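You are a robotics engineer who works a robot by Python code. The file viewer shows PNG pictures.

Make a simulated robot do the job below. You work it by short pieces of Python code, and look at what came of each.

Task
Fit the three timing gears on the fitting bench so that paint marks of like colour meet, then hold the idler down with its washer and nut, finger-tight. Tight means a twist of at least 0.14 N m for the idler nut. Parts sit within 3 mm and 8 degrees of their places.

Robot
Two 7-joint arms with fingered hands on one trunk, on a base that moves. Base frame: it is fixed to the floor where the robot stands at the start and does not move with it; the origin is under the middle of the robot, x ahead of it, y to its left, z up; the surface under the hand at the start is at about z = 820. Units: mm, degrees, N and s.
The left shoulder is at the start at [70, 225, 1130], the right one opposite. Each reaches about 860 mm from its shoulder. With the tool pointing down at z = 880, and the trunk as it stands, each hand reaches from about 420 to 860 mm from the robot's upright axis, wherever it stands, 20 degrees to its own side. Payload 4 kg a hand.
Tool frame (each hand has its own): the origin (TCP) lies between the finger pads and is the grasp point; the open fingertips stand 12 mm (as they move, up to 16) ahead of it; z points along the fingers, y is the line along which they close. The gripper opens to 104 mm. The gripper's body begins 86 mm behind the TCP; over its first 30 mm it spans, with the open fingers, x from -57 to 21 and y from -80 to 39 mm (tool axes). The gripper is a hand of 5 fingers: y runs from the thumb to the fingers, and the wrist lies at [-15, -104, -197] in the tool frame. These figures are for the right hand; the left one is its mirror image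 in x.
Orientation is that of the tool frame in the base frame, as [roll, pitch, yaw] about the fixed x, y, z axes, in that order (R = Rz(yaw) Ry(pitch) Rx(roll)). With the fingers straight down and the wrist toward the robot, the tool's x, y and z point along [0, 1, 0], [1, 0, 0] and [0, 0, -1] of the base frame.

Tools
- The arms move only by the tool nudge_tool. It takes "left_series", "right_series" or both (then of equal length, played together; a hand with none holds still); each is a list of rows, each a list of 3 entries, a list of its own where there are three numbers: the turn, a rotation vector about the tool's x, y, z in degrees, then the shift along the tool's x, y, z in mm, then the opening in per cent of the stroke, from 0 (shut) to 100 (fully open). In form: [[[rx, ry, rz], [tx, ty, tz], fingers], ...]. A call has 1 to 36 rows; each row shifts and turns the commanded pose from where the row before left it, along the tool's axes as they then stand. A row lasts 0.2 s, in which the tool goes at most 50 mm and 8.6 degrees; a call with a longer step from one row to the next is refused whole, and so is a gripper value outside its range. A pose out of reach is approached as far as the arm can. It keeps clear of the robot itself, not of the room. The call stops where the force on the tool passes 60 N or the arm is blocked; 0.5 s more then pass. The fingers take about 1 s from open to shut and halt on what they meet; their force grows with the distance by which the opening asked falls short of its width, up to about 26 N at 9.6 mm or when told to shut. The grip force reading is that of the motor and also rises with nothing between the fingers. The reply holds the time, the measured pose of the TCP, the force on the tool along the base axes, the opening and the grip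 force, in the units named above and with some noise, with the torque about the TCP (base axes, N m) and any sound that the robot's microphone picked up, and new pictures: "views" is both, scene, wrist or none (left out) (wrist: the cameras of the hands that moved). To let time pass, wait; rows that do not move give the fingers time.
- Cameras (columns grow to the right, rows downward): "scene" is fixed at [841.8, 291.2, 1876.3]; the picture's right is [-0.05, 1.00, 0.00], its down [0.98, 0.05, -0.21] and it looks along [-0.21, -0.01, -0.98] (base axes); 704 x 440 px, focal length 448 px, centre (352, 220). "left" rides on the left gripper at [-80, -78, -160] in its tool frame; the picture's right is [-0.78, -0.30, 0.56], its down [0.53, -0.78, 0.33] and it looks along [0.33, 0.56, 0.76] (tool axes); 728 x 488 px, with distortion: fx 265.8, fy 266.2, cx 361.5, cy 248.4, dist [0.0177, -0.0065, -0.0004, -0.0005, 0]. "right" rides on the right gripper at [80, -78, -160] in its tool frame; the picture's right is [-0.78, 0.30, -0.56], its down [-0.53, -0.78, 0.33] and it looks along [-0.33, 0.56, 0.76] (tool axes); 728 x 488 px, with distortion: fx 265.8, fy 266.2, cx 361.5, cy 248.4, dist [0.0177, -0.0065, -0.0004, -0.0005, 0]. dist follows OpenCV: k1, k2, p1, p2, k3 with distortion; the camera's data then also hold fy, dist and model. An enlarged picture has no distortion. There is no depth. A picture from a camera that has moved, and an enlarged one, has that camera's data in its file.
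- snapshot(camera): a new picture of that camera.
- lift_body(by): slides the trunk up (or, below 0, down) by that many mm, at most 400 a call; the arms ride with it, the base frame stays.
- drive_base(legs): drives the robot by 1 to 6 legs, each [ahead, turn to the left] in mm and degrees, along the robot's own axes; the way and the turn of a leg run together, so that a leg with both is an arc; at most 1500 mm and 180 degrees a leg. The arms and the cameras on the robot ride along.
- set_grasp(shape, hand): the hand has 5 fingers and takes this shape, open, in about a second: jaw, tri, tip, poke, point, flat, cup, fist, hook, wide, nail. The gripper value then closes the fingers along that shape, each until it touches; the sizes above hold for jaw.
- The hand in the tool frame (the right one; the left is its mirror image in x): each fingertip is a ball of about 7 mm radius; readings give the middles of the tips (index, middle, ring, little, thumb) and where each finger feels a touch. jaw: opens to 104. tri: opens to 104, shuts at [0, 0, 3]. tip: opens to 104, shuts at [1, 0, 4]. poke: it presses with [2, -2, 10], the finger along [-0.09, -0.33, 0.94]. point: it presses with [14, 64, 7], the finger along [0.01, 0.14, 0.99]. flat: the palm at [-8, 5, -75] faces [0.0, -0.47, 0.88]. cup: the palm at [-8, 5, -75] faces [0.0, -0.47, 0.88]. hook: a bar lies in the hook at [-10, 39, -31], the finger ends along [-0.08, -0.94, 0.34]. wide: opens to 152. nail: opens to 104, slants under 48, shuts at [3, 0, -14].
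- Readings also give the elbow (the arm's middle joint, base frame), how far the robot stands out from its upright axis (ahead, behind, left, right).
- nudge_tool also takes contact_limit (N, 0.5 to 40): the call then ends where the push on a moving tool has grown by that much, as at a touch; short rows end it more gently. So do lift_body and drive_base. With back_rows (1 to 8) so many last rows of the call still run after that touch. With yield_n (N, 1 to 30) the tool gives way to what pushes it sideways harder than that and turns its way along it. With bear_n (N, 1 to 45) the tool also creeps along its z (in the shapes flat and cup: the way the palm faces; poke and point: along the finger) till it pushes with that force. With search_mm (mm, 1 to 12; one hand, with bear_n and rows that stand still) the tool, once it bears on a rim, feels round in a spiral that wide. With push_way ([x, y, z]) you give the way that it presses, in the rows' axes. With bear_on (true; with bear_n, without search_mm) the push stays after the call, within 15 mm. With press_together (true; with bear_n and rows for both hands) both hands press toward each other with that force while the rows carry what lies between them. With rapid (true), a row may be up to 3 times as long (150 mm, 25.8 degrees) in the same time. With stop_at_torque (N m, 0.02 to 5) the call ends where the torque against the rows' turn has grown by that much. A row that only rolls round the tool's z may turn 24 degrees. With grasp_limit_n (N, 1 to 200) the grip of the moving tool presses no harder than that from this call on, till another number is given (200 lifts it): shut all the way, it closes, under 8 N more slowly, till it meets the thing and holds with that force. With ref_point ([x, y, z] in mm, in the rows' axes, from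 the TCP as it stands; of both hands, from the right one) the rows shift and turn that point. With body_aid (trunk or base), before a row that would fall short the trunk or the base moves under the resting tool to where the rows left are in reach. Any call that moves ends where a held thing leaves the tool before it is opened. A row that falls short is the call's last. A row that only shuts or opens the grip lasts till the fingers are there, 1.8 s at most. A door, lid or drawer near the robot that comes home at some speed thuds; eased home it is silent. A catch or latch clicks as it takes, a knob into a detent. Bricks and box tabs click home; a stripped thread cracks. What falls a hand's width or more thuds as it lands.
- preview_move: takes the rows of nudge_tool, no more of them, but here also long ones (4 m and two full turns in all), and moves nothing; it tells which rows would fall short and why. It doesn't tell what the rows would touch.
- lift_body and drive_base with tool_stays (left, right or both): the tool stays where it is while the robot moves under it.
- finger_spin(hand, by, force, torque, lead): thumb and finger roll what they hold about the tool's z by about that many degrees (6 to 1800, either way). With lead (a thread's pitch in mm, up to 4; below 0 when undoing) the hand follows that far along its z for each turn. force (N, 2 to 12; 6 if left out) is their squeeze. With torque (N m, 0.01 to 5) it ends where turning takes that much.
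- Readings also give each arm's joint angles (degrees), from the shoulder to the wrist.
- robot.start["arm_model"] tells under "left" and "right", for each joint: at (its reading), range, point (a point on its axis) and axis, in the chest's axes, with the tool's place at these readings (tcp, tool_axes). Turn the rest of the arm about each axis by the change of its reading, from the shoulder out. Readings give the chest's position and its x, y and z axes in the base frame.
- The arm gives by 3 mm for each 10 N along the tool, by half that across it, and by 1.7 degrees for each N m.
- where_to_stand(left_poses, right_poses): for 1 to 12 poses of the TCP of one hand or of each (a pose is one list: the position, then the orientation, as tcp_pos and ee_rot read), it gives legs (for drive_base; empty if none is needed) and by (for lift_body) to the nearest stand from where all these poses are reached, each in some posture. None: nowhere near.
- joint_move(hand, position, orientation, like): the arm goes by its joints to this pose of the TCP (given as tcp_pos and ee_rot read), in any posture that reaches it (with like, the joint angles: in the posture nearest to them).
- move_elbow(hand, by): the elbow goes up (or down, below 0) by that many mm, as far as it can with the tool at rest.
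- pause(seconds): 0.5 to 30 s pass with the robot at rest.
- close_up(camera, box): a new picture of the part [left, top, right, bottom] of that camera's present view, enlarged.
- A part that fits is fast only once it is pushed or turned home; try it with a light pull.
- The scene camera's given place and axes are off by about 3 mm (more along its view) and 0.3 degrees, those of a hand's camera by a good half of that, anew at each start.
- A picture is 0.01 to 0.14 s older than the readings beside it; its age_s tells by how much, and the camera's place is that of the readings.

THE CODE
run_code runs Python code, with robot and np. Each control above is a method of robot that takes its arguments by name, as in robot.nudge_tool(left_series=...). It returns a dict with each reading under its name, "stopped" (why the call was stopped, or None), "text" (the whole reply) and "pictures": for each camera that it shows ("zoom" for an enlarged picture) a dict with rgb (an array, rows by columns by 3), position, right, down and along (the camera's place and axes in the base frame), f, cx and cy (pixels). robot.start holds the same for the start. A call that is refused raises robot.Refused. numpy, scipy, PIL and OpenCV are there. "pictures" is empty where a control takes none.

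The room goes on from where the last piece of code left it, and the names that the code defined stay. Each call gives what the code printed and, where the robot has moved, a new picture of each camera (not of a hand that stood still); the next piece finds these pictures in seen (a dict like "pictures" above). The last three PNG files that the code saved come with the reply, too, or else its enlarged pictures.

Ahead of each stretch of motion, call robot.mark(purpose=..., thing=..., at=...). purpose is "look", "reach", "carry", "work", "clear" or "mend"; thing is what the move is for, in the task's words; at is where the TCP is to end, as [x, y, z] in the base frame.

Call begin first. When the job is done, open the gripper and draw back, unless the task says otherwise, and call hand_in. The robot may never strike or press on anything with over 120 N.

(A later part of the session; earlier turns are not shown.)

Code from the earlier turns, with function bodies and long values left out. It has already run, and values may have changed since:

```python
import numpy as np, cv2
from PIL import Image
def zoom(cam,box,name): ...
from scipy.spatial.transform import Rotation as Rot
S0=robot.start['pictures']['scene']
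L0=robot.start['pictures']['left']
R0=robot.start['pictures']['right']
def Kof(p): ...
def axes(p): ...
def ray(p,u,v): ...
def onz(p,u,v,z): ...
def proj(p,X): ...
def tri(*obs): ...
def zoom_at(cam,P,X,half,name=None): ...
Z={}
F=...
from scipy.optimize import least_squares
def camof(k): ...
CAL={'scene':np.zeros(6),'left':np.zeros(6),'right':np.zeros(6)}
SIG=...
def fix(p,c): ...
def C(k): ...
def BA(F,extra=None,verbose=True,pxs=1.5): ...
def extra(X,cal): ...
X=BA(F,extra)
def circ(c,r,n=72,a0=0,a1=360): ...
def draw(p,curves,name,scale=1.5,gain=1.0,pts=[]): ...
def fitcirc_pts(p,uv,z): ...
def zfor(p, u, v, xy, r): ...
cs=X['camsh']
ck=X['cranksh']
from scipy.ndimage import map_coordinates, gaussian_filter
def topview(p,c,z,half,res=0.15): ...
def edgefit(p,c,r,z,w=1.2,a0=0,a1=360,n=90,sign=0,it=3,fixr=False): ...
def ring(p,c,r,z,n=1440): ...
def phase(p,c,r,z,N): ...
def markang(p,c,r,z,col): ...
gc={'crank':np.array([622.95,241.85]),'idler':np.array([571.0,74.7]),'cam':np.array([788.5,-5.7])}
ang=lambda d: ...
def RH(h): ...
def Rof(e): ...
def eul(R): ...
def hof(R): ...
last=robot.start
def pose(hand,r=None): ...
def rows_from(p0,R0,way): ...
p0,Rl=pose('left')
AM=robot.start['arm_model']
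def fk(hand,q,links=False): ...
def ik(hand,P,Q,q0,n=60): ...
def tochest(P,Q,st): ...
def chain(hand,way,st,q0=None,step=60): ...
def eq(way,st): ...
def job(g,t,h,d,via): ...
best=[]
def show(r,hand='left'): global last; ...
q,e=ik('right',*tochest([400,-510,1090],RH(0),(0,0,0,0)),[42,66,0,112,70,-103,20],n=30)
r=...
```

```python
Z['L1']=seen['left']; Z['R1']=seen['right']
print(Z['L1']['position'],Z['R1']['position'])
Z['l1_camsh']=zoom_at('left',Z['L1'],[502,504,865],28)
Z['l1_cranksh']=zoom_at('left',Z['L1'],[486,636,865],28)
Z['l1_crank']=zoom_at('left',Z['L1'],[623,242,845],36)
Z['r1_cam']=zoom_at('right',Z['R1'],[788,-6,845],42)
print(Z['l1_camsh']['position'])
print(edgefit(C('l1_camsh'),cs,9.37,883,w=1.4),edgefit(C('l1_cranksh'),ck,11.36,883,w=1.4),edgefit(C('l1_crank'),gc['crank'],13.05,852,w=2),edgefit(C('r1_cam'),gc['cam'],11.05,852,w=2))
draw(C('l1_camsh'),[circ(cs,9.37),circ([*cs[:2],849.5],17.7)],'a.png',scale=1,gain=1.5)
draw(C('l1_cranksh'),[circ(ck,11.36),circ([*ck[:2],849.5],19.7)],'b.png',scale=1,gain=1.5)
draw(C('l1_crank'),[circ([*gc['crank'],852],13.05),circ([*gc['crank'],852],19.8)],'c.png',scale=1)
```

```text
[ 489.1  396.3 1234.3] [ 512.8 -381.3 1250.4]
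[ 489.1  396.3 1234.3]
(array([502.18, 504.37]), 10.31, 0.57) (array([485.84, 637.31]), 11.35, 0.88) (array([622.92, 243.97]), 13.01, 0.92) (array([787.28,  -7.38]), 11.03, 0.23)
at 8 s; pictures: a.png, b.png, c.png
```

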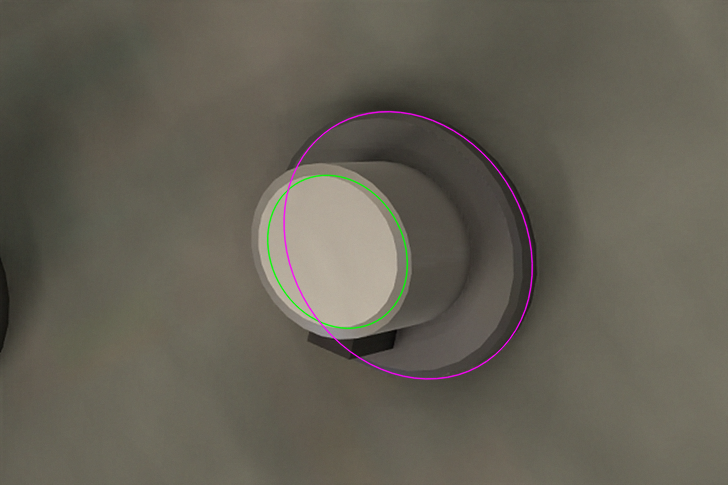

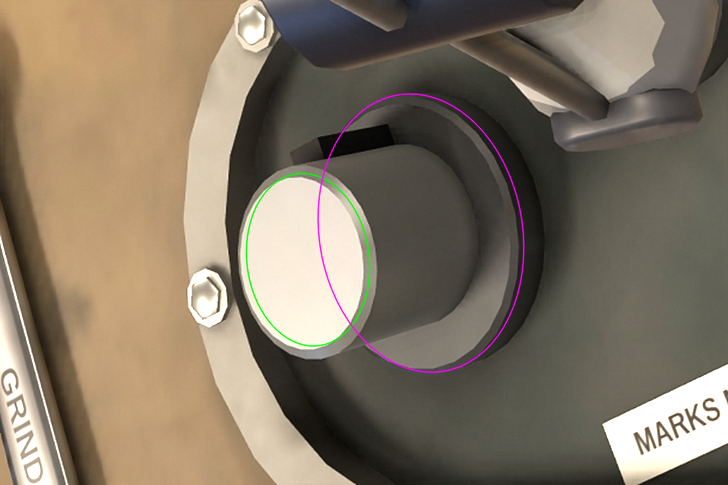

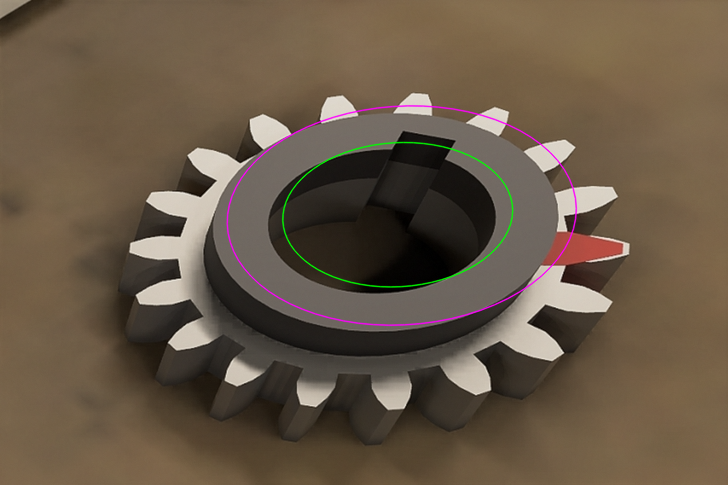

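```python
from scipy.interpolate import CubicSpline
from scipy.spatial.transform import Slerp
def path(hand,way,f0,f1=None,vmax=42,wmax=7.5,start=None,nmin=3):
    # way: list of (pos,R); one flowing, eased path through them
    p,R=start if start else pose(hand)
    Ps=np.array([p]+[np.array(w[0],float) for w in way]); Rs=Rot.from_matrix([R]+[w[1] for w in way])
    seg=np.maximum(np.linalg.norm(np.diff(Ps,axis=0),axis=1)/vmax,[np.degrees((Rs[i].inv()*Rs[i+1]).magnitude())/wmax for i in range(len(way))])+1e-3
    s=np.r_[0,np.cumsum(seg)]
    from scipy.interpolate import PchipInterpolator
    sp=PchipInterpolator(s,Ps) if len(s)>2 else (lambda t:Ps[0]+(Ps[1]-Ps[0])*t/s[-1])
    sl=Slerp(s,Rs); n=max(nmin,int(np.ceil(s[-1]))+2)
    while True:
        w=np.ones(n); k=min(2,n//2)
        for i in range(k): w[i]=w[-1-i]=(i+1)/(k+1)
        t=np.minimum(np.cumsum(w)/w.sum()*s[-1],s[-1])
        f1_=f0 if f1 is None else f1
        pts=[(np.array(sp(x)),sl(x).as_matrix(),f0+(f1_-f0)*min(1,(i+1)/min(n,8))) for i,x in enumerate(t)]
        rows=rows_from(p,R,pts)
        if max(np.linalg.norm(r[1]) for r in rows)<=min(49,vmax*1.2) and max(np.linalg.norm(r[0]) for r in rows)<=8.5: return rows,pts
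        n+=1
cTR,cTL,cBR=np.array([859,163.5,1089]),np.array([809,577,1088]),np.array([711.5,145,834])
CARD=np.array([cBR+(cTR-cBR)*a+(cTL-cTR)*b for a in np.linspace(0,1,16) for b in np.linspace(0,1,30)]+[cBR+(cTR-cBR)*a*[1,1,0]*1.28+(cTL-cTR)*b for a in np.linspace(0,1,10) for b in np.linspace(0,1,30)])
def clear(hand,pts,load=0):
    m=-1 if hand=='left' else 1
    sp=[([0,0,0],max(load,15)),([6*m,59,0],12),([-43*m,57,-19],12),([0,-60,0],12),([-18*m,45,-50],42),([0,-50,-60],22),([-18*m,-20,-100],55),([-15*m,-60,-145],50),([-15*m,-104,-197],55),([80*m,-78,-160],40)]
    d=[(np.linalg.norm(CARD-(P+R@np.array(c)),axis=1).min()-r,i,j) for i,(P,R,f) in enumerate(pts) for j,(c,r) in enumerate(sp)]
    return min(d)
def go(hand,way,f0,f1=None,load=0,dry=False,vmax=42,wmax=7.5,start=None,**kw):
    rows,pts=path(hand,way,f0,f1,vmax,wmax,start)
    pv=robot.preview_move(**{hand+'_series':rows[:36]})['text'].split('\n')[0]; c=clear(hand,pts,load)
    print(len(rows),'rows; card clearance',np.round(c,0),pv)
    if dry or 'every row' not in pv or c[0]<15 or len(rows)>36: return None
    r=robot.nudge_tool(**{hand+'_series':rows},**kw); show(r,hand); return r
robot.mark(purpose='reach',thing='large timing gear (yellow mark)',at=[788.5,-5.7,855])
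r=robot.set_grasp(shape='tri',hand='left'); show(r)
HC=-65
r=go('left',[([610,230,1010],RH(-30)),([730,20,950],RH(-58)),([788.5,-5.7,900],RH(HC))],100,54)
```

```text
t 8.5 stopped: None | pos [ 559.   486.6 1074. ] h 6.90 tilt [0.09 0.11] | F [0.3, 0.4, 0.4] T [0.01, 0.02, 0.03] | w 102.3 gf 0.0
   tips [[-7.8, 57.6, 2.4], [9.5, 58.6, 3.8], [26.2, -7.3, -49.8], [36.8, -9.5, -55.9], [0.5, -58.7, 1.6]] q [41.6, 66.6, -0.1, 111.7, 69.7, -102.8, 20.4]
    ['robot x, y, heading: [141.2, 10.4, 6.7]']
17 rows; card clearance [58. 16.  8.] every row is in reach
t 12.4 stopped: None | pos [787.6  -8.1 900.2] h -65.20 tilt [-0.14 -0.17] | F [-0.2, -1.3, 0.1] T [0.01, -0.01, 0.01] | w 54.8 gf 0.1
   tips [[-9.3, 35.8, 4.0], [8.9, 35.5, 4.0], [24.9, -7.1, -56.0], [35.4, -8.1, -62.5], [0.8, -35.4, 3.1]] q [70.3, -1.8, -51.9, 51.8, 68.5, -72.8, -31.2]
    ["left joints allow a turn about the tool's z of: [20.0, -110.0]", 'robot x, y, heading: [141.2, 10.4, 6.7]']
at 12 s; pictures: scene, left
```

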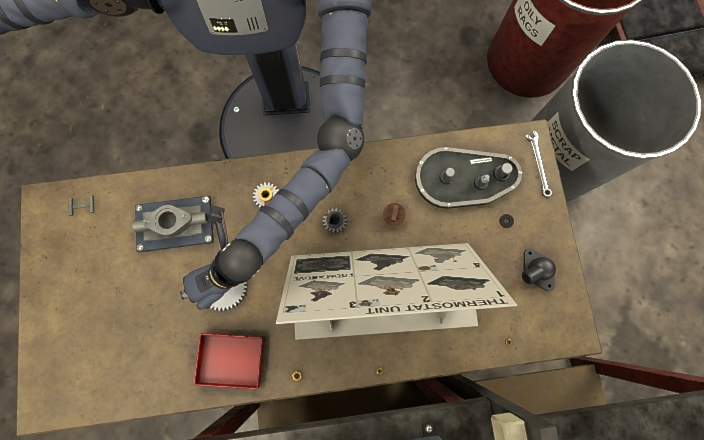

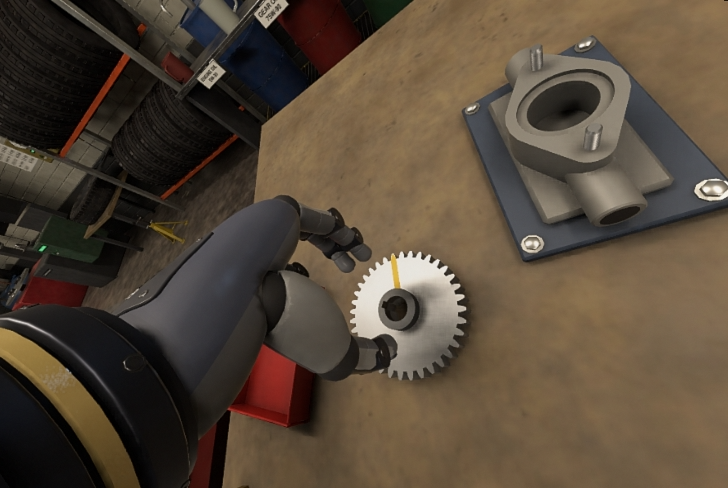

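```python
Z['L2']=seen['left']; print(Z['L2']['position'])
Z['l2_cam']=zoom_at('left',Z['L2'],[788,-6,845],72)
Z['l2_th']=zoom('left',[450,25,728,275],'b.png')
print(edgefit(C('l2_cam'),gc['cam'],11.05,852,w=2.5),edgefit(C('l2_cam'),gc['cam'],17.8,852,w=2.5),phase(C('l2_cam'),gc['cam'],54,842,36))
draw(C('l2_cam'),[circ([*gc['cam'],852],11.05),circ([*gc['cam'],852],17.8),circ([*gc['cam'],842],56)],'a.png',scale=1.5)
Z['l2_tips']=zoom('left',[300,205,450,385],'c.png')
```

```text
[ 682.3   28.9 1060.6]
(array([789.31,  -8.91]), 10.91, 0.91) (array([789.28,  -8.92]), 17.57, 0.9) (38, np.float64(2.56))
at 12 s; pictures: b.png, a.png, c.png
```

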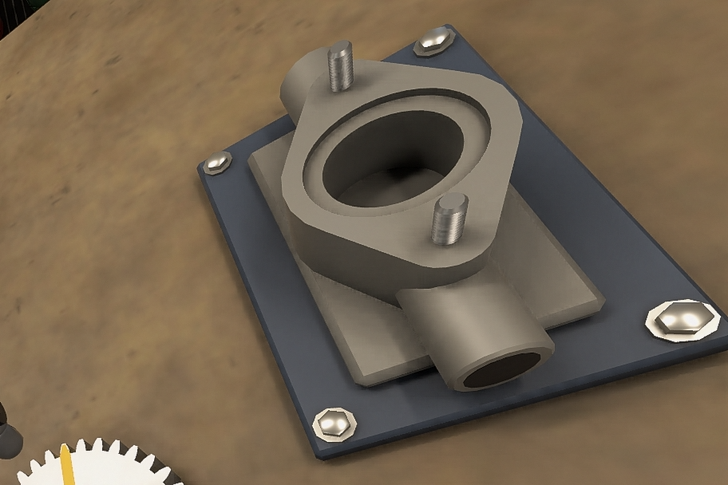

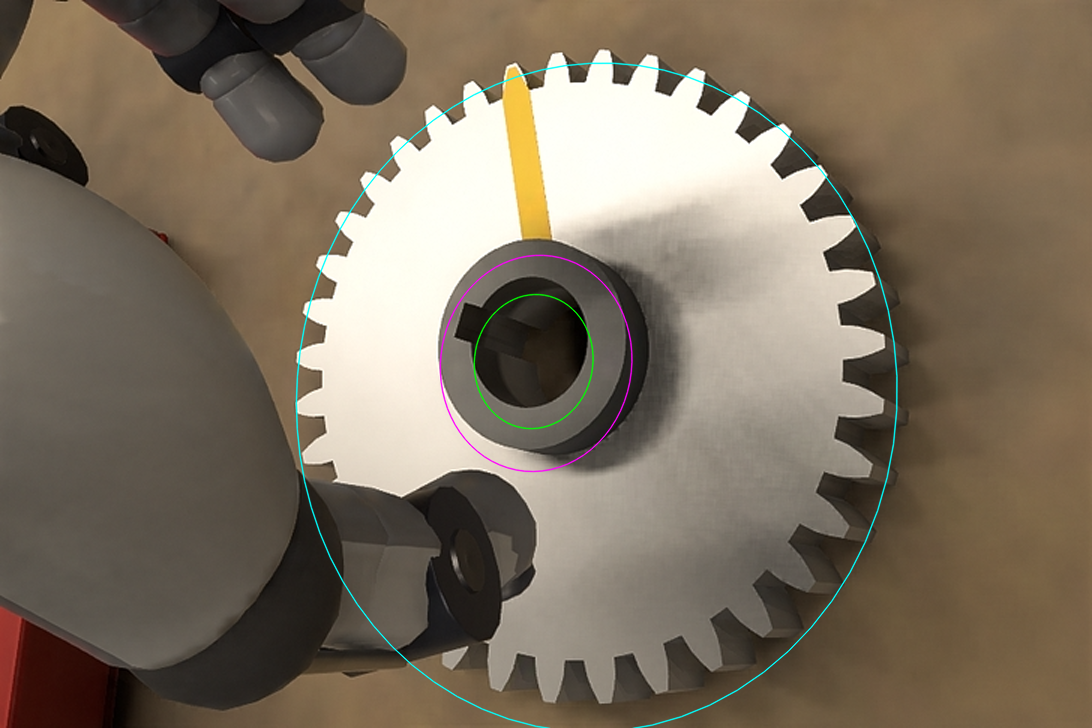

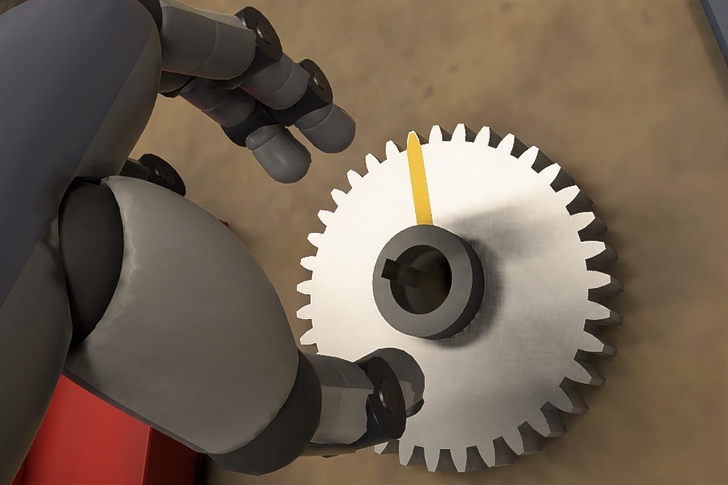

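```python
def sph(p,c,r,n=60):
    d=c-p['position']; d/=np.linalg.norm(d); a=np.cross(d,[0,0,1.]); a/=np.linalg.norm(a); b=np.cross(d,a); t=np.linspace(0,2*np.pi,n)
    return c+r*(np.cos(t)[:,None]*a+np.sin(t)[:,None]*b)
P,R=pose('left'); RD={'l2':last}
Z['l2_t2']=zoom('left',[315,235,385,282])
tips=[P+R@np.array(t) for t in last['left_fingertips']]
pp=Z['l2_t2']
draw(pp,[sph(pp,tips[0],7),sph(pp,tips[1],7)],'a.png',scale=1.2,gain=1.4)
pp=C('l2_t2')
draw(pp,[sph(pp,tips[0],7),sph(pp,tips[1],7)],'b.png',scale=1.2,gain=1.4)
print('cam in tool',R.T@(Z['L2']['position']-P), axes(Z['L2'])@R)
P0,R0_=pose('left',robot.start); print(R0_.T@(Z['L0']['position']-P0), axes(Z['L0'])@R0_)
```

```text
Traceback (most recent call last):
  File "code21", line 6, in <module>
    Z['l2_t2']=zoom('left',[315,235,385,282])
               ~~~~^^^^^^^^^^^^^^^^^^^^^^^^^^
TypeError: zoom() missing 1 required positional argument: 'name'
at 12 s; pictures: none, as the robot has not moved
```

```python
def zoom(cam,box,name=None):
    p=robot.close_up(camera=cam,box=[int(round(b)) for b in box])['pictures']['zoom']
    if name: Image.fromarray(p['rgb']).save(name)
    return p
Z['l2_t2']=zoom('left',[315,235,385,282])
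tips=[P+R@np.array(t) for t in last['left_fingertips']]
pp=Z['l2_t2']
draw(pp,[sph(pp,tips[0],7),sph(pp,tips[1],7)],'a.png',scale=1.2,gain=1.4)
pp=C('l2_t2')
draw(pp,[sph(pp,tips[0],7),sph(pp,tips[1],7)],'b.png',scale=1.2,gain=1.4)
np.set_printoptions(precision=4)
print('cam in tool',R.T@(Z['L2']['position']-P), axes(Z['L2'])@R)
P0,R0_=pose('left',robot.start); print(R0_.T@(Z['L0']['position']-P0), axes(Z['L0'])@R0_)
np.set_printoptions(precision=2)
```

```text
cam in tool [ -80.6287  -77.4765 -160.255 ] [[-0.7773 -0.2957  0.5553]
 [ 0.5336 -0.7775  0.3329]
 [ 0.3333  0.555   0.7621]]
[ -80.7616  -79.3411 -161.4   ] [[-0.7754 -0.2975  0.557 ]
 [ 0.5366 -0.7754  0.3329]
 [ 0.3329  0.557   0.7609]]
at 12 s; pictures: a.png, b.png
```

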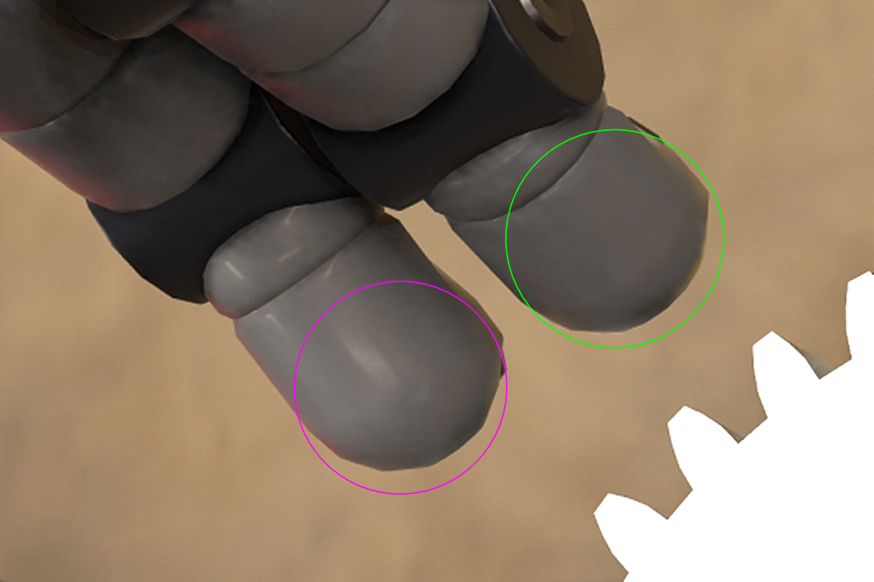

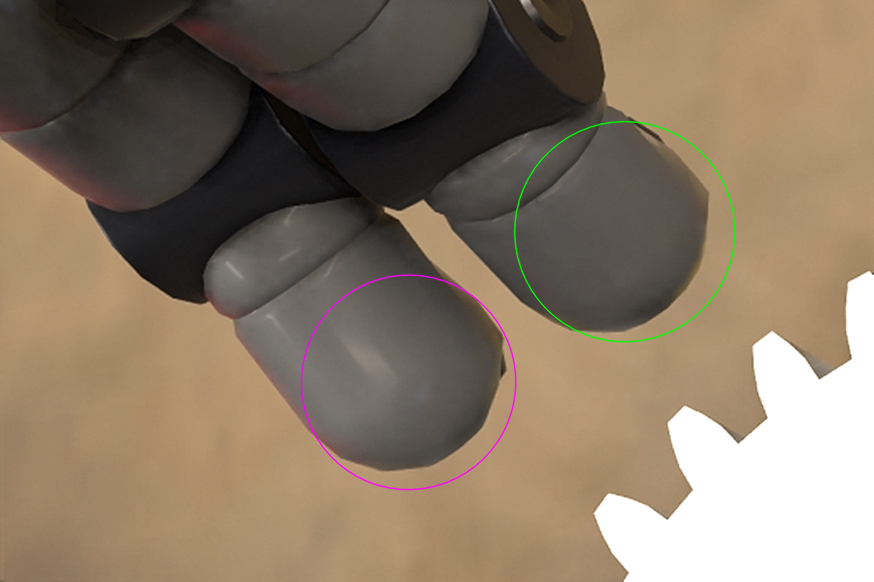

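```python
def edgepts(p,c,r,z,w=1.2,a0=0,a1=360,n=72):
    c,r,q=edgefit(p,c,r,z,w=w,a0=a0,a1=a1)
    im=gaussian_filter(p['rgb'].astype(float),(0.8,0.8,0))
    t=np.radians(np.linspace(a0,a1,n,endpoint=False)); s=np.linspace(-.4,.4,41)
    P=np.stack([c[0]+(r+s)[None]*np.cos(t)[:,None],c[1]+(r+s)[None]*np.sin(t)[:,None],np.full((n,41),z)],-1)
    uv=proj(p,P.reshape(-1,3))
    v=np.stack([map_coordinates(im[...,k],[uv[:,1]-.5,uv[:,0]-.5],order=3,mode='nearest') for k in range(3)],-1).reshape(n,41,3)
    m=np.linalg.norm(np.gradient(v,axis=1),axis=2); i=m.argmax(1); ok=(np.abs(s[i])<0.2)&(m.max(1)>0.3*np.median(m.max(1)))
    return uv.reshape(n,41,2)[np.arange(n),i][ok],c,r,q
CIR={}; CX={}
def addc(name,key,c,r,z,w=1.2,**k):
    uv,cc,rr,q=edgepts(C(key),c,r,z,w,**k); print(name,key,cc,rr,q,len(uv))
    if q>0.45:
        CIR.setdefault(name,{})[key]=uv; CX.setdefault(name,np.array([*cc,z,rr]))
    return cc,rr
def view(k): return k.split('_')[0].lower().replace('0','') if k[0].lower()!='s' else 's'
VN={}
def C(k):
    p=fix(Z[k],CAL[camof(k)]); v=view(k)
    return fix(p,VN[v]) if v in VN else p
for k in ['s_crank','l_crank']: addc('cr_b',k,gc['crank'],13.05,852); addc('cr_h',k,gc['crank'],19.8,852)
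addc('cr_h','r_crank',gc['crank'],19.8,852); addc('cr_b','l1_crank',[622.9,244],13.05,852); addc('cr_h','l1_crank',[622.9,244],19.8,852)
for k in ['s_idler','l_idler','r_idler']: addc('id_b',k,gc['idler'],10,852); addc('id_h',k,gc['idler'],15.85,852)
for k in ['s_cam','r_cam']: addc('cam_b',k,gc['cam'],11.05,852); addc('cam_h',k,gc['cam'],17.8,852)
addc('cam_b','l2_cam',[789.3,-8.9],10.9,852); addc('cam_h','l2_cam',[789.3,-8.9],17.57,852)
for k in ['s_camsh','l_camsh']: addc('camsh_t',k,cs,9.37,883,w=.7)
addc('camsh_t','l1_camsh',[502.2,505.4],9.37,883,w=.7)
addc('cranksh_t','s_cranksh',ck,11.36,883,w=.7); addc('cranksh_t','l1_cranksh',[485.84,637.3],11.36,883,w=.7)
F['th1'].append(('l2_th',683,321)); F['th2'].append(('l2_th',335,425)); F['th3'].append(('l2_th',217,162)); F['th4'].append(('l2_th',454,202)); F['th5'].append(('l2_th',340,46))
F['cam_tip'].append(('l2_cam',512.5/1.5,65/1.5))
F['cr_key1'].append(('l1_crank',455,140));F['cr_key2'].append(('l1_crank',403,131));F['cr_tip'].append(('l1_crank',629,248))
F['scE'].append(('l1_cranksh',209,297)); F['lab2'].append(('l1_cranksh',602,423))
F['nut']=[('s_nut',351,213),('r_nut',384,209)]
for k in ['cam_hub','id_hub','camsh']: F.pop(k,None)
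def rays(p,uv):
    uv=np.atleast_2d(uv); return np.c_[(uv[:,0]-p['cx'])/p['f'],(uv[:,1]-p['cy'])/p.get('fy',p['f']),np.ones(len(uv))]@axes(p)
def BA2(sp=0.5,sr=0.08,verbose=True,extra=None):
    names=list(F); cn=list(CIR); cams=['scene','left','right']
    keys=sorted({a for k in names for a,_,_ in F[k]}|{a for k in cn for a in CIR[k]}); vs=sorted({view(a) for a in keys}-{'s'})
    X0=np.array([X[k] if k in X else tri(*[(C(a),u,w) for a,u,w in F[k]])[0] for k in names])
    def unpack(x):
        cal={c:x[6*i:6*i+6] for i,c in enumerate(cams)}; o=18
        vn={v:x[o+6*i:o+6*i+6] for i,v in enumerate(vs)}; o+=6*len(vs)
        XX=dict(zip(names,x[o:o+3*len(names)].reshape(-1,3))); o+=3*len(names)
        return cal,vn,XX,dict(zip(cn,x[o:].reshape(-1,4)))
    memo={}
    def cam(a,cal,vn):
        c1=cal[camof(a)]; c2=vn.get(view(a),np.zeros(6)); key=(a,c1.tobytes(),c2.tobytes())
        if key not in memo:
            if len(memo)>5000: memo.clear()
            p=fix(fix(Z[a],c1),c2); memo[key]=(p['position'],np.array([p['right'],p['down'],p['along']]),p['f'],p['cx'],p['cy'])
        return memo[key]
    def res(x):
        cal,vn,XX,CC=unpack(x); r=[]; cm={a:cam(a,cal,vn) for a in keys}
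        for k in names:
            for a,u,w in F[k]:
                o,A,f,cx,cy=cm[a]; c=A@(XX[k]-o); r.append([(c[0]/c[2]*f+cx-u)/1.2,(c[1]/c[2]*f+cy-w)/1.2])
        for k in cn:
            c=CC[k]
            for a,uv in CIR[k].items():
                o,A,f,cx,cy=cm[a]; d=np.c_[(uv[:,0]-cx)/f,(uv[:,1]-cy)/f,np.ones(len(uv))]@A
                E=o+d*((c[2]-o[2])/d[:,2])[:,None]; r.append((np.linalg.norm(E[:,:2]-c[:2],axis=1)-c[3])/0.25)
        for c in cams: r.append(cal[c]/SIG[c])
        for v in vs: r.append(vn[v]/np.r_[[sp]*3,[sr]*3])
        if extra: r.append(extra(XX,CC))
        return np.concatenate(r)
    x0=np.r_[np.concatenate([CAL[c] for c in cams]),np.concatenate([VN.get(v,np.zeros(6)) for v in vs]),X0.ravel(),np.concatenate([CX[k] for k in cn])]
    s=least_squares(res,x0,max_nfev=15)
    cal,vn,XX,CC=unpack(s.x); CAL.update(cal);VN.update(vn);X.update(XX);CX.update(CC)
    print('cost',round(s.cost,1),CAL)
    if verbose:
        for v in vs: print(' view',v,VN[v])
        for k in cn: print(' ',k,CX[k])
        print(' worst',sorted([(round(float(np.linalg.norm(proj(C(a),X[k])[0]-[u,w])),1),k,a) for k in names for a,u,w in F[k]])[-6:])
def ex(X,CC):
    zs=[X[k][2] for k in ['scA','scB','scC','scE','scF']]
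    return np.array([(z-np.mean(zs))/0.5 for z in zs]+[(X['cr_tip'][2]-X[k][2])/0.4 for k in ['cam_tip','id_r1','id_y1']]+[(CC['cr_b'][2]-CC[k][2])/0.2 for k in ['cr_h','id_b','id_h','cam_b','cam_h']]+[(CC['camsh_t'][2]-CC['cranksh_t'][2])/0.2])
BA2(0.02,0.003,extra=ex)
BA2(0.7,0.1,extra=ex)
```

```text
cr_b s_crank [622.98 241.92] 13.05 0.91 68
cr_h s_crank [623.01 241.91] 19.8 0.9 67
cr_b l_crank [622.93 241.78] 13.06 0.92 66
cr_h l_crank [622.91 241.8 ] 19.8 0.81 59
cr_h r_crank [622.78 241.88] 19.82 0.82 60
cr_b l1_crank [622.91 243.98] 13.01 0.92 66
cr_h l1_crank [622.91 243.98] 19.73 0.89 66
id_b s_idler [571.09  74.7 ] 9.99 1.0 72
id_h s_idler [571.11  74.73] 15.86 0.98 71
id_b l_idler [570.89  74.84] 10.0 0.99 72
id_h l_idler [570.89  74.86] 15.82 0.97 70
id_b r_idler [571.01  74.52] 10.0 1.0 72
id_h r_idler [571.01  74.49] 15.85 0.96 69
cam_b s_cam [788.57  -5.58] 11.05 0.9 66
cam_h s_cam [788.58  -5.54] 17.82 0.89 66
cam_b r_cam [788.39  -5.89] 11.04 0.86 66
cam_h r_cam [788.34  -5.88] 17.81 0.9 69
cam_b l2_cam [789.3   -8.92] 10.91 0.91 66
cam_h l2_cam [789.27  -8.92] 17.57 0.9 66
camsh_t s_camsh [502.47 504.15] 9.37 0.97 70
camsh_t l_camsh [502.08 504.14] 9.37 0.9 67
camsh_t l1_camsh [502.38 505.39] 9.35 1.0 72
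cranksh_t s_cranksh [486.03 636.17] 11.36 1.0 72
cranksh_t l1_cranksh [485.84 637.31] 11.34 0.89 66
cost 52.1 {'scene': array([ 0.97, -3.02, -2.78,  0.07,  0.15, -0.39]), 'left': array([-0.23,  0.6 ,  1.49, -0.69,  0.14, -0.07]), 'right': array([ 1.46,  2.09,  0.04,  0.24, -0.  , -0.49])}
 view l [ 0.    0.01  0.01 -0.   -0.   -0.  ]
 view l1 [-0.   -0.01 -0.01  0.    0.    0.  ]
 view l2 [-0. -0. -0.  0. -0. -0.]
 view r [ 0.  0.  0.  0. -0. -0.]
  cr_b [621.51 242.   846.56  13.16]
  cr_h [621.5  242.   846.54  19.97]
  id_b [570.46  72.75 846.66  10.09]
  id_h [570.47  72.74 846.6   15.99]
  cam_b [790.69  -6.8  846.49  11.15]
  cam_h [790.7   -6.81 846.37  17.99]
  camsh_t [497.95 505.78 878.95   9.45]
  cranksh_t [480.28 638.97 878.87  11.46]
 worst [(1.1, 'lab2', 's_cranksh'), (1.3, 'cr_tip', 'l_crank'), (1.4, 'cam_tip', 'r_cam'), (1.6, 'cam_tip', 'l2_cam'), (1.7, 'cr_tip', 'r_crank'), (2.2, 'cr_key1', 's_crank')]
cost 30.2 {'scene': array([-1.86, -1.86, -3.54, -0.  ,  0.26, -0.01]), 'left': array([-0.21,  0.86,  2.03, -0.16,  0.03,  0.04]), 'right': array([ 1.49,  1.12,  0.27,  0.02,  0.12, -0.16])}
 view l [ 0.2   0.26  0.5  -0.06 -0.02  0.01]
 view l1 [-0.12 -0.2   0.04  0.04  0.04 -0.  ]
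 view l2 [-0.11  0.09 -0.38 -0.02 -0.01  0.  ]
 view r [ 0.25  0.19  0.02  0.    0.03 -0.04]
  cr_b [623.92 241.35 846.8   13.18]
  cr_h [623.91 241.35 846.79  19.99]
  id_b [571.75  72.5  846.82  10.09]
  id_h [571.76  72.5  846.76  16.  ]
  cam_b [791.4   -8.56 846.84  11.16]
  cam_h [791.42  -8.57 846.72  18.  ]
  camsh_t [501.7  506.26 877.81   9.48]
  cranksh_t [484.88 639.77 877.76  11.48]
 worst [(0.9, 'id_y2', 'r_idler'), (0.9, 'th4', 'l2_th'), (1.2, 'cam_tip', 'r_cam'), (1.3, 'cr_tip', 'l_crank'), (1.7, 'cr_tip', 'r_crank'), (2.0, 'cr_key1', 's_crank')]
at 12 s; pictures: none, as the robot has not moved
```

```python
LOG={'left':[],'right':[]}
def logc(hand,r,pic):
    P,R=pose(hand,r); LOG[hand].append((R.T@(pic['position']-P),axes(pic)@R))
logc('left',robot.start,L0); logc('right',robot.start,R0); logc('left',last,Z['L2'])
def camtool(hand):
    t=np.mean([a for a,b in LOG[hand]],0); M=np.mean([b for a,b in LOG[hand]],0); u,s,vt=np.linalg.svd(M); return t,u@vt
def tcp_from(hand,pic):
    t,M=camtool(hand); R=axes(pic).T@M; return pic['position']-R@t,R
print(tcp_from('left',Z['L2'])[0],pose('left')[0])
Pe,Re=tcp_from('left',fix(Z['L2'],VN['l2'])); print(Pe,hof(Re))
tgt=CX['cam_h'][:2]
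way=[([*(Pe[:2]+(tgt-Pe[:2])*a),z],RH(HC),52) for a,z in [(.3,895),(.6,890),(.9,885),(1,880),(1,875),(1,870),(1,865),(1,860),(1,856),(1,853),(1,851.5),(1,850.5),(1,849.5),(1,848.5),(1,847.5),(1,846.5),(1,845.5),(1,844.5)]]
rows=rows_from(Pe,Re,way)
r=robot.nudge_tool(left_series=rows,contact_limit=3,views='wrist'); show(r)
```

```text
[787.94  -8.73 899.51] [787.6  -8.1 900.2]
[787.88  -8.41 899.84] -65.09843546248588
t 16.3 stopped: None | pos [791.6  -7.  845.2] h -65.10 tilt [ 0.22 -0.23] | F [-0.3, 0.0, -0.3] T [-0.02, -0.01, -0.02] | w 54.3 gf 0.0
   tips [[-7.9, 33.8, 4.1], [9.1, 33.5, 3.6], [24.9, -7.1, -56.0], [35.4, -8.1, -62.5], [-0.3, -35.3, 2.8]] q [68.8, -0.9, -60.3, 47.7, 74.4, -64.1, -34.7]
    ["left joints allow a turn about the tool's z of: [20.0, -110.0]", 'robot x, y, heading: [141.2, 10.4, 6.7]']
at 16 s; pictures: scene, left
```

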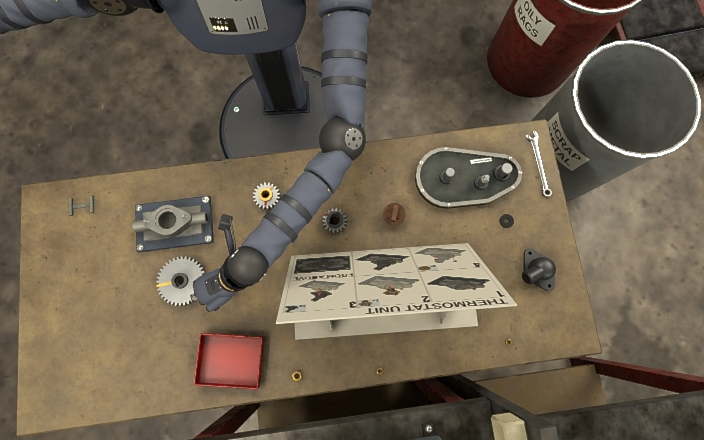

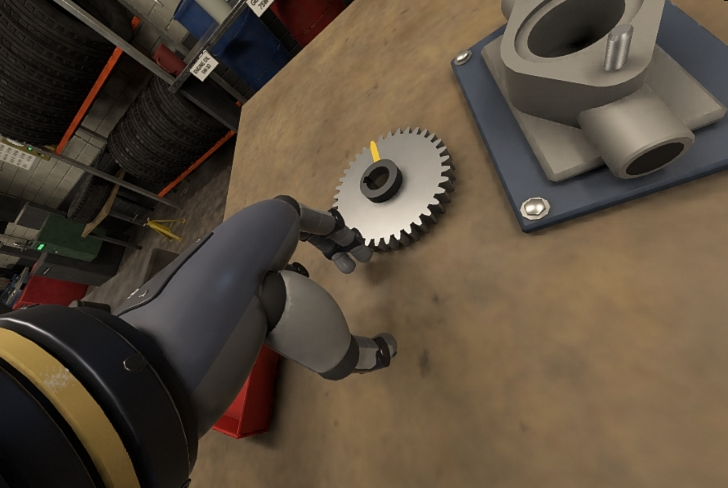

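```python
print(last['text'])
Z['L3']=seen['left']; Z['S3']=seen['scene']; logc('left',last,Z['L3'])
g0=onz(C('S3'),179.5,281,846.7); print(g0)
Z['s_cam3']=zoom_at('scene',S0,[*g0[:2],840],30,'b.png')
Z['l3_cam']=zoom_at('left',Z['L3'],[*g0[:2],840],75)
g1=onz(C('L3'),378,178,846.7); print(g1)
for k,g in [('s_cam3',g0),('l3_cam',g1)]:
    c,r_,q=edgefit(C(k),g,11.15,846.7,w=3); print(k,c,r_,q,edgefit(C(k),c,18,846.7,w=1.5),phase(C(k),c,54.5,836.7,36),markang(C(k),c,45,836.7,'y'))
draw(C('l3_cam'),[circ([*c,846.7],11.15),circ([*c,846.7],18),circ([*c,836.7],56.5)],'a.png',scale=1.3)
d=np.abs(Z['S3']['rgb'].astype(int)-S0['rgb'].astype(int)).max(2)
Image.fromarray(np.clip(d*3,0,255).astype(np.uint8)).save('c.png')
```

```text
clock: 16.3
left_tcp_pos: [791.6, -7.0, 845.2]
left_ee_rot: [179.7, -0.1, 24.9]
left_contact_force: [-0.3, 0.0, -0.3]
left_ft_torque: [-0.02, -0.01, -0.02]
left_width: 54.3
left_gripper_force: 0.0
left_shape: tri
left_fingertips: [[-7.9, 33.8, 4.1], [9.1, 33.5, 3.6], [24.9, -7.1, -56.0], [35.4, -8.1, -62.5], [-0.3, -35.3, 2.8]]
left_joint angles: [68.8, -0.9, -60.3, 47.7, 74.4, -64.1, -34.7]
left_elbow: [495.0, 256.5, 1021.5]
right_tcp_pos: [600.9, -451.0, 1089.8]
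right_ee_rot: [-179.8, -0.1, 96.8]
right_contact_force: [0.4, -0.1, -0.8]
right_ft_torque: [0.03, -0.03, -0.04]
right_width: 103.7
right_gripper_force: 0.1
right_shape: jaw
right_fingertips: [[6.7, 57.4, 3.3], [-11.2, 58.4, 3.3], [-27.4, 59.7, -0.4], [-43.1, 56.9, -18.4], [0.0, -58.6, 1.9]]
right_joint angles: [-2.4, 75.8, 46.8, 108.4, 81.7, -99.6, 8.1]
right_elbow: [285.9, -526.0, 1065.1]
left joints allow a turn about the tool's z of: [20.0, -110.0]
trunk travel left (down, up): [-626.0, 314.0]
robot x, y, heading: [141.2, 10.4, 6.7]
stands out: [710.0, 270.0, 308.0, 610.0]
chest position: [141.5, 7.6, 1131.5]
chest axes: [[0.9927, 0.1202, -0.0001], [-0.1202, 0.9927, 0.0002], [0.0002, -0.0002, 1.0]]
[ 787.2  -104.49  846.7 ]
[ 785.99 -107.11  846.7 ]
s_cam3 [ 786.01 -105.45] 11.16 0.92 (array([ 786.01, -105.41]), 18.01, 0.9) (36, np.float64(5.29)) (np.float64(-74.75), np.float64(6.75))
l3_cam [ 786.5  -107.34] 11.18 0.9 (array([ 786.46, -107.34]), 18.0, 0.89) (36, np.float64(5.4)) (np.float64(-74.62), np.float64(7.0))
at 16 s; pictures: b.png, a.png, c.png
```

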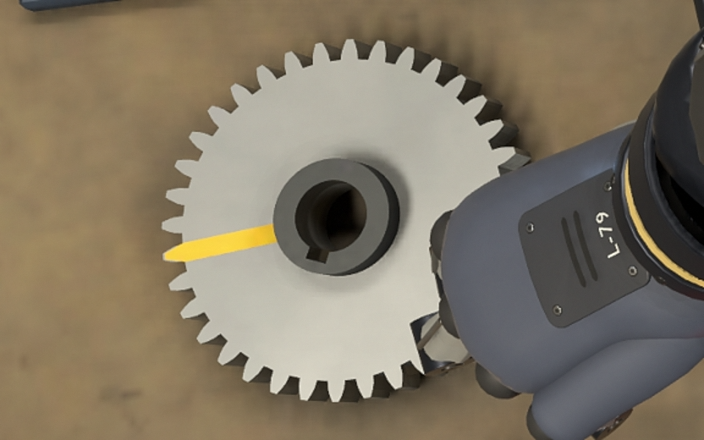

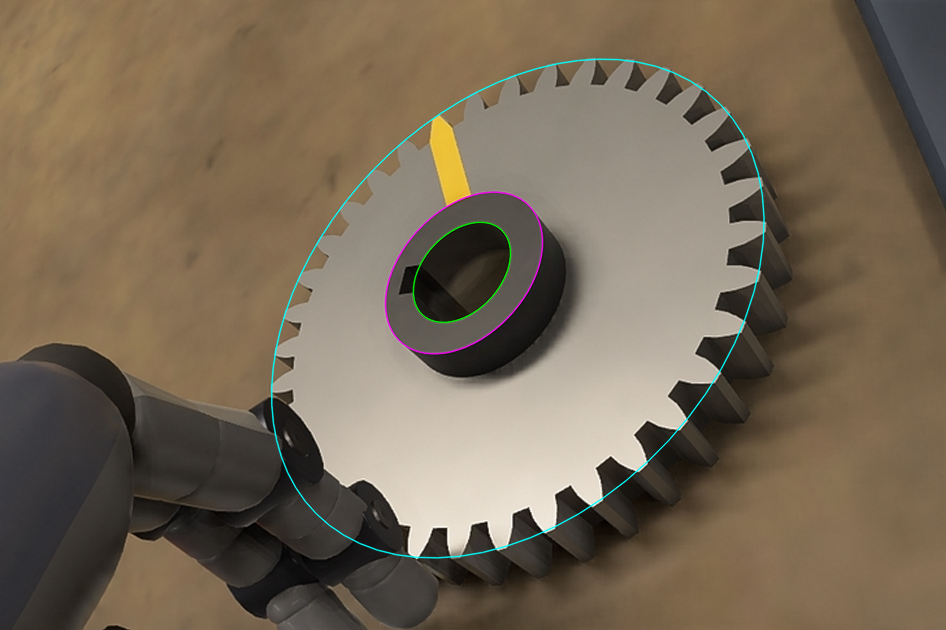

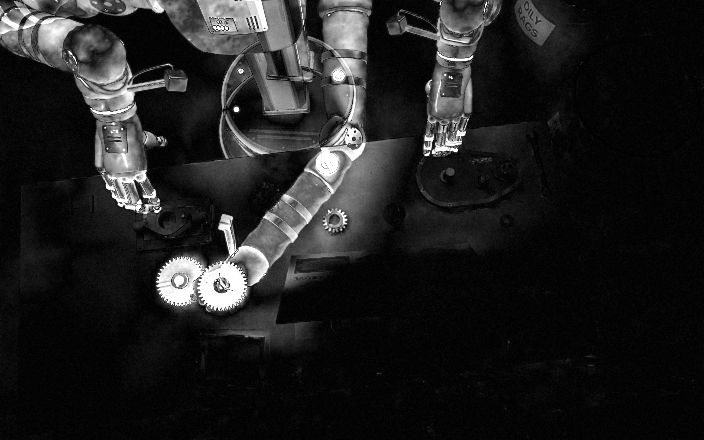

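```python
Z['s_crank3']=zoom_at('scene',S0,[621.5,238,820],20,'a.png')
print(edgefit(C('s_crank3'),CX['cr_b'],13.18,846.8),phase(C('s_crank3'),CX['cr_b'],27,836.8,18))
gcam=np.array([786.1,-105.8]); P,R=pose('left')
for h in (-40,-50,-55,-60,-65):
    way=[([*P[:2],880],R,52),([*gcam,880],RH(h),52),([*gcam,847],RH(h),52),([*gcam,930],RH(h),52),([690,60,950],RH(h+40),52),([590,220,950],RH(h+80),52),([502,506,930],RH(h+157),52),([502,506,870],RH(h+157),52)]
    print(h,robot.preview_move(left_series=rows_from(P,R,way))['text'].split('\n')[0][:220])
    o=chain('left',[(w[0],w[1]) for w in way],(141.5,8,6.9,2),q0=last['left_joint angles']); print(o[2],o[3],o[-1])
```

```text
(array([623.9 , 241.35]), 13.18, 0.87) (18, np.float64(16.01))
-40 every row is in reach
(np.float64(0.0), array([ 74., -11., -77.,  48.,  61., -54.,  12.]), np.float64(12.0)) (np.float64(0.0), array([ 82., -10., -76.,  51.,  66., -61.,  13.]), np.float64(13.0)) (np.float64(0.0), array([ 112.,   67., -128.,  111.,   74., -103.,  152.]), np.float64(12.0))
-50 every row is in reach
(np.float64(0.0), array([ 74., -11., -76.,  43.,  70., -54.,  -5.]), np.float64(12.0)) (np.float64(0.0), array([ 83., -10., -75.,  47.,  75., -60.,  -2.]), np.float64(13.0)) (np.float64(0.0), array([ 110.,   71., -125.,  115.,   67., -102.,  144.]), np.float64(13.0))
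-55 every row is in reach
(np.float64(0.0), array([ 75., -12., -75.,  40.,  76., -54., -14.]), np.float64(11.0)) (np.float64(0.0), array([ 83., -11., -75.,  44.,  80., -60., -10.]), np.float64(12.0)) (np.float64(0.0), array([ 108.,   73., -123.,  117.,   63., -102.,  139.]), np.float64(13.0))
-60 every row is in reach
(np.float64(0.0), array([ 76., -13., -76.,  36.,  82., -54., -24.]), np.float64(10.0)) (np.float64(0.0), array([ 84., -12., -76.,  40.,  86., -60., -19.]), np.float64(11.0)) (np.float64(0.0), array([ 105.,   75., -120.,  119.,   60., -101.,  135.]), np.float64(14.0))
-65 every row is in reach
(np.float64(0.1), array([ 78., -15., -79.,  31.,  91., -55., -33.]), np.float64(8.0)) (np.float64(0.0), array([ 86., -13., -79.,  35.,  94., -60., -28.]), np.float64(10.0)) (np.float64(0.0), array([ 101.,   77., -115.,  121.,   56., -100.,  130.]), np.float64(15.0))
at 16 s; pictures: scene, a.png
```

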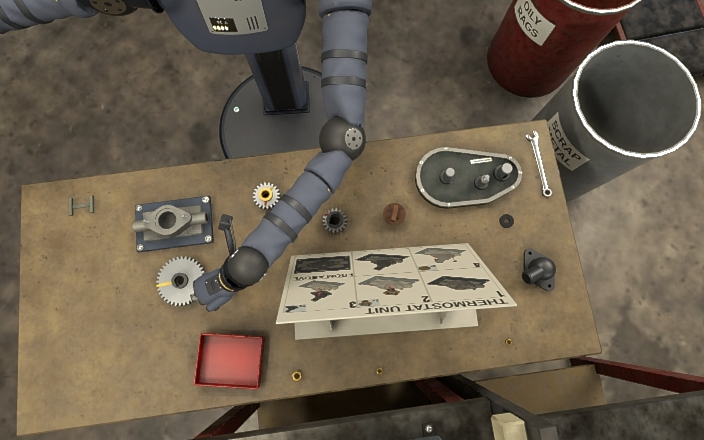

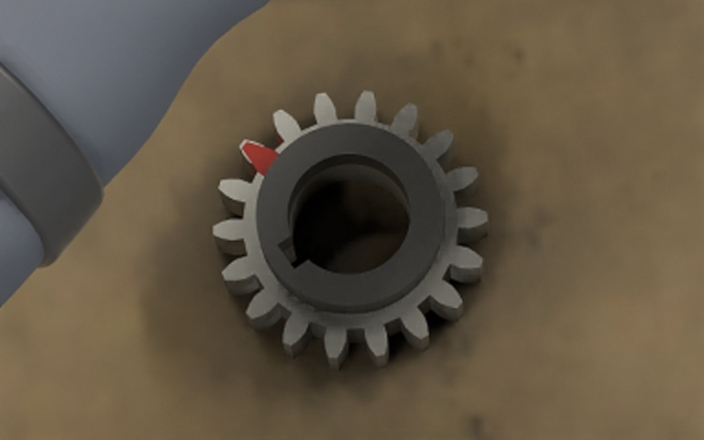

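```python
HC=-58
robot.mark(purpose='mend',thing='large timing gear (yellow mark), found moved',at=[786.1,-105.8,848])
Pe,Re=tcp_from('left',Z['L3']); Pe=(Pe+P)/2; print(Pe)
r=go('left',[([Pe[0],Pe[1]-3,868],Re),([789,-55,880],RH(-61)),([*gcam,868],RH(HC))],52,start=(Pe,Re),vmax=30,views='wrist')
def look(tag,hand='left',r=None):
    r=r or last; k=tag.upper()[0]+tag[1:]
    pic=r['pictures'].get(hand) or robot.snapshot(camera=hand)['pictures'][hand]
    Z[k]=pic; logc(hand,r,pic); RD[tag]=r; return pic
look('l4'); Z['l4_cam']=zoom_at('left',Z['L4'],[*gcam,840],80)
c,r_,q=edgefit(C('l4_cam'),gcam,11.15,846.7,w=3); print(c,r_,q,edgefit(C('l4_cam'),c,18,846.7,w=1.5)); print(tcp_from('left',Z['L4'])[0])
draw(C('l4_cam'),[circ([*c,846.7],11.15),circ([*c,846.7],18),circ([*c,836.7],56.5)],'a.png',scale=1.3)
```

```text
[791.88  -7.61 845.07]
7 rows; card clearance [38.  0.  8.] every row is in reach
t 18.2 stopped: None | pos [ 786.1 -104.2  867.7] h -58.00 tilt [ 0. -0.] | F [0.4, 0.5, -0.1] T [-0.01, 0.01, -0.01] | w 54.3 gf 0.0
   tips [[-7.9, 33.8, 4.1], [9.1, 33.5, 3.6], [24.9, -7.1, -56.0], [35.4, -8.1, -62.5], [-0.3, -35.3, 2.8]] q [79.9, -11.8, -82.3, 39.3, 86.8, -52.8, -18.0]
    ["left joints allow a turn about the tool's z of: [10.0, -60.0]", 'robot x, y, heading: [141.2, 10.4, 6.7]']
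[ 787.12 -106.31] 11.23 0.9 (array([ 787.09, -106.32]), 18.08, 0.81)
[ 787.04 -105.15  867.93]
at 18 s; pictures: scene, left, a.png
```

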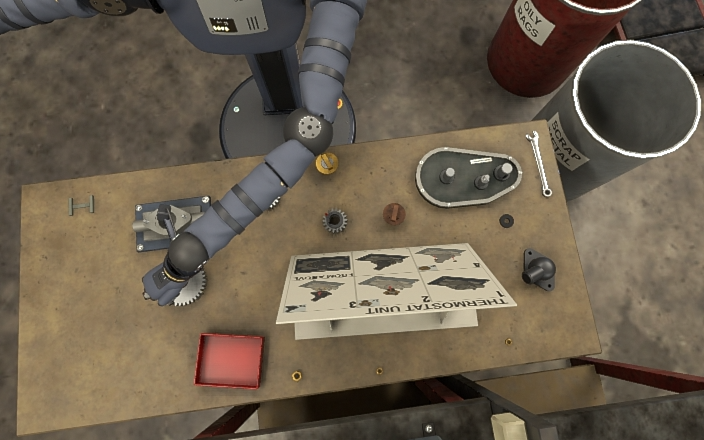

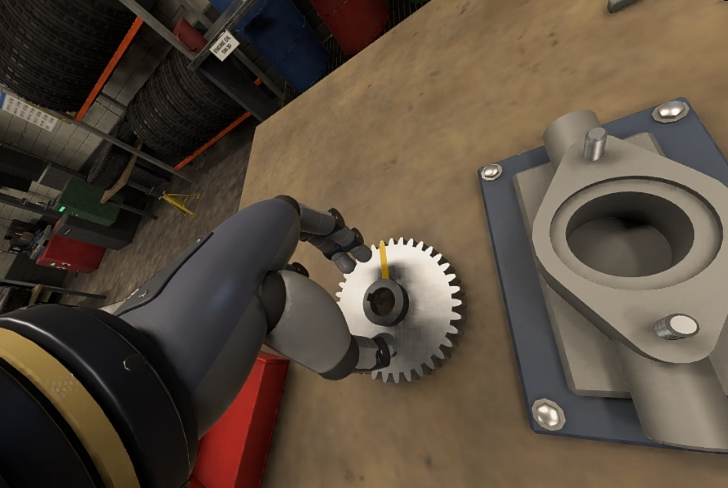

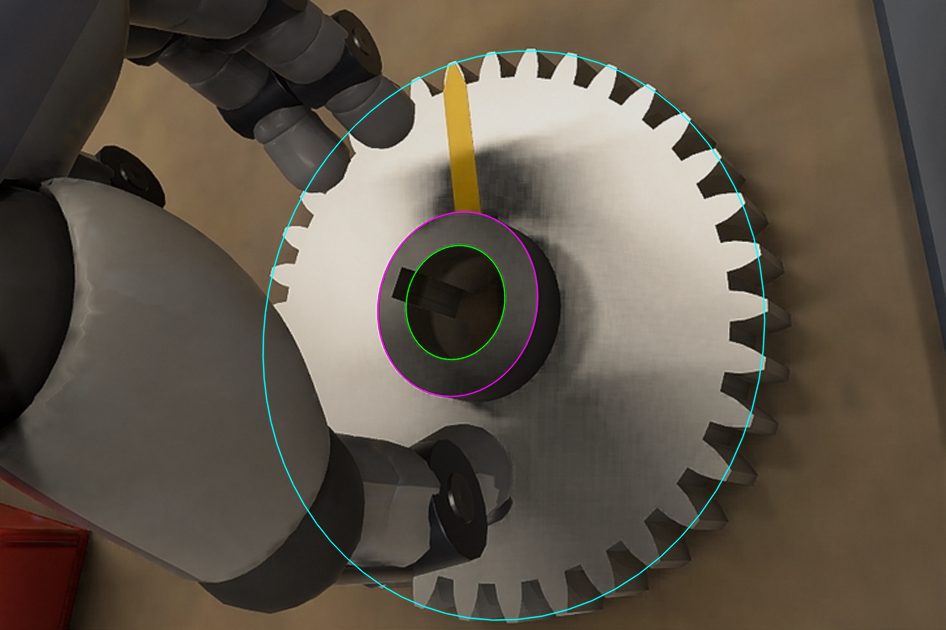

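```python
Pe,Re=tcp_from('left',Z['L4'])
robot.mark(purpose='reach',thing='large timing gear (yellow mark)',at=[786.5,-106,848])
way=[([786.6,-106.1,z],RH(HC),50) for z in [864,859.5,855.5,853,851.5,850.5,849.5,848.5,847.5,846.5,845.5,844.5]]
r=robot.nudge_tool(left_series=rows_from(Pe,Re,way),contact_limit=3,views='wrist'); show(r)
look('l5'); Z['l5_cam']=zoom_at('left',Z['L5'],[*gcam,840],85)
c,r_,q=edgefit(C('l5_cam'),gcam,11.15,846.7,w=3); print(c,r_,q,edgefit(C('l5_cam'),c,18,846.7,w=1.5)); print(tcp_from('left',Z['L5'])[0])
draw(C('l5_cam'),[circ([*c,846.7],11.15),circ([*c,846.7],18),circ([*c,836.7],56.5)],'a.png',scale=1.3)
```

```text
t 21.0 stopped: stopped in row 12 (left hand): the force on the tool changed by as much as was asked; the commanded pose now lies on the row's line, as far along as the tool got | pos [ 787.2 -105.3  847.8] h -58.00 tilt [-0.25 -0.16] | F [0.2, -0.6, 0.6] T [-0.05, -0.04, -0.02] | w 51.5 gf 0.0
   tips [[-8.2, 32.8, 4.2], [8.6, 32.4, 4.2], [25.4, -7.2, -54.7], [37.4, -8.7, -61.8], [-0.1, -34.5, 2.6]] q [77.8, -12.8, -82.0, 37.2, 86.4, -51.5, -19.7]
    ['left_touch: [-, [13.0, 32.2, 12.1], -, -, -]', "left joints allow a turn about the tool's z of: [10.0, -60.0]", 'robot x, y, heading: [141.2, 10.4, 6.7]', "stopped in row 12 (left hand): the force on the tool changed by as much as was asked; the commanded pose now lies on the row's line, as far along as the tool got"]
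[ 785.76 -105.89] 11.11 0.72 (array([ 785.75, -105.91]), 17.88, 0.73)
[ 786.3  -106.42  846.95]
at 21 s; pictures: scene, left, a.png
```

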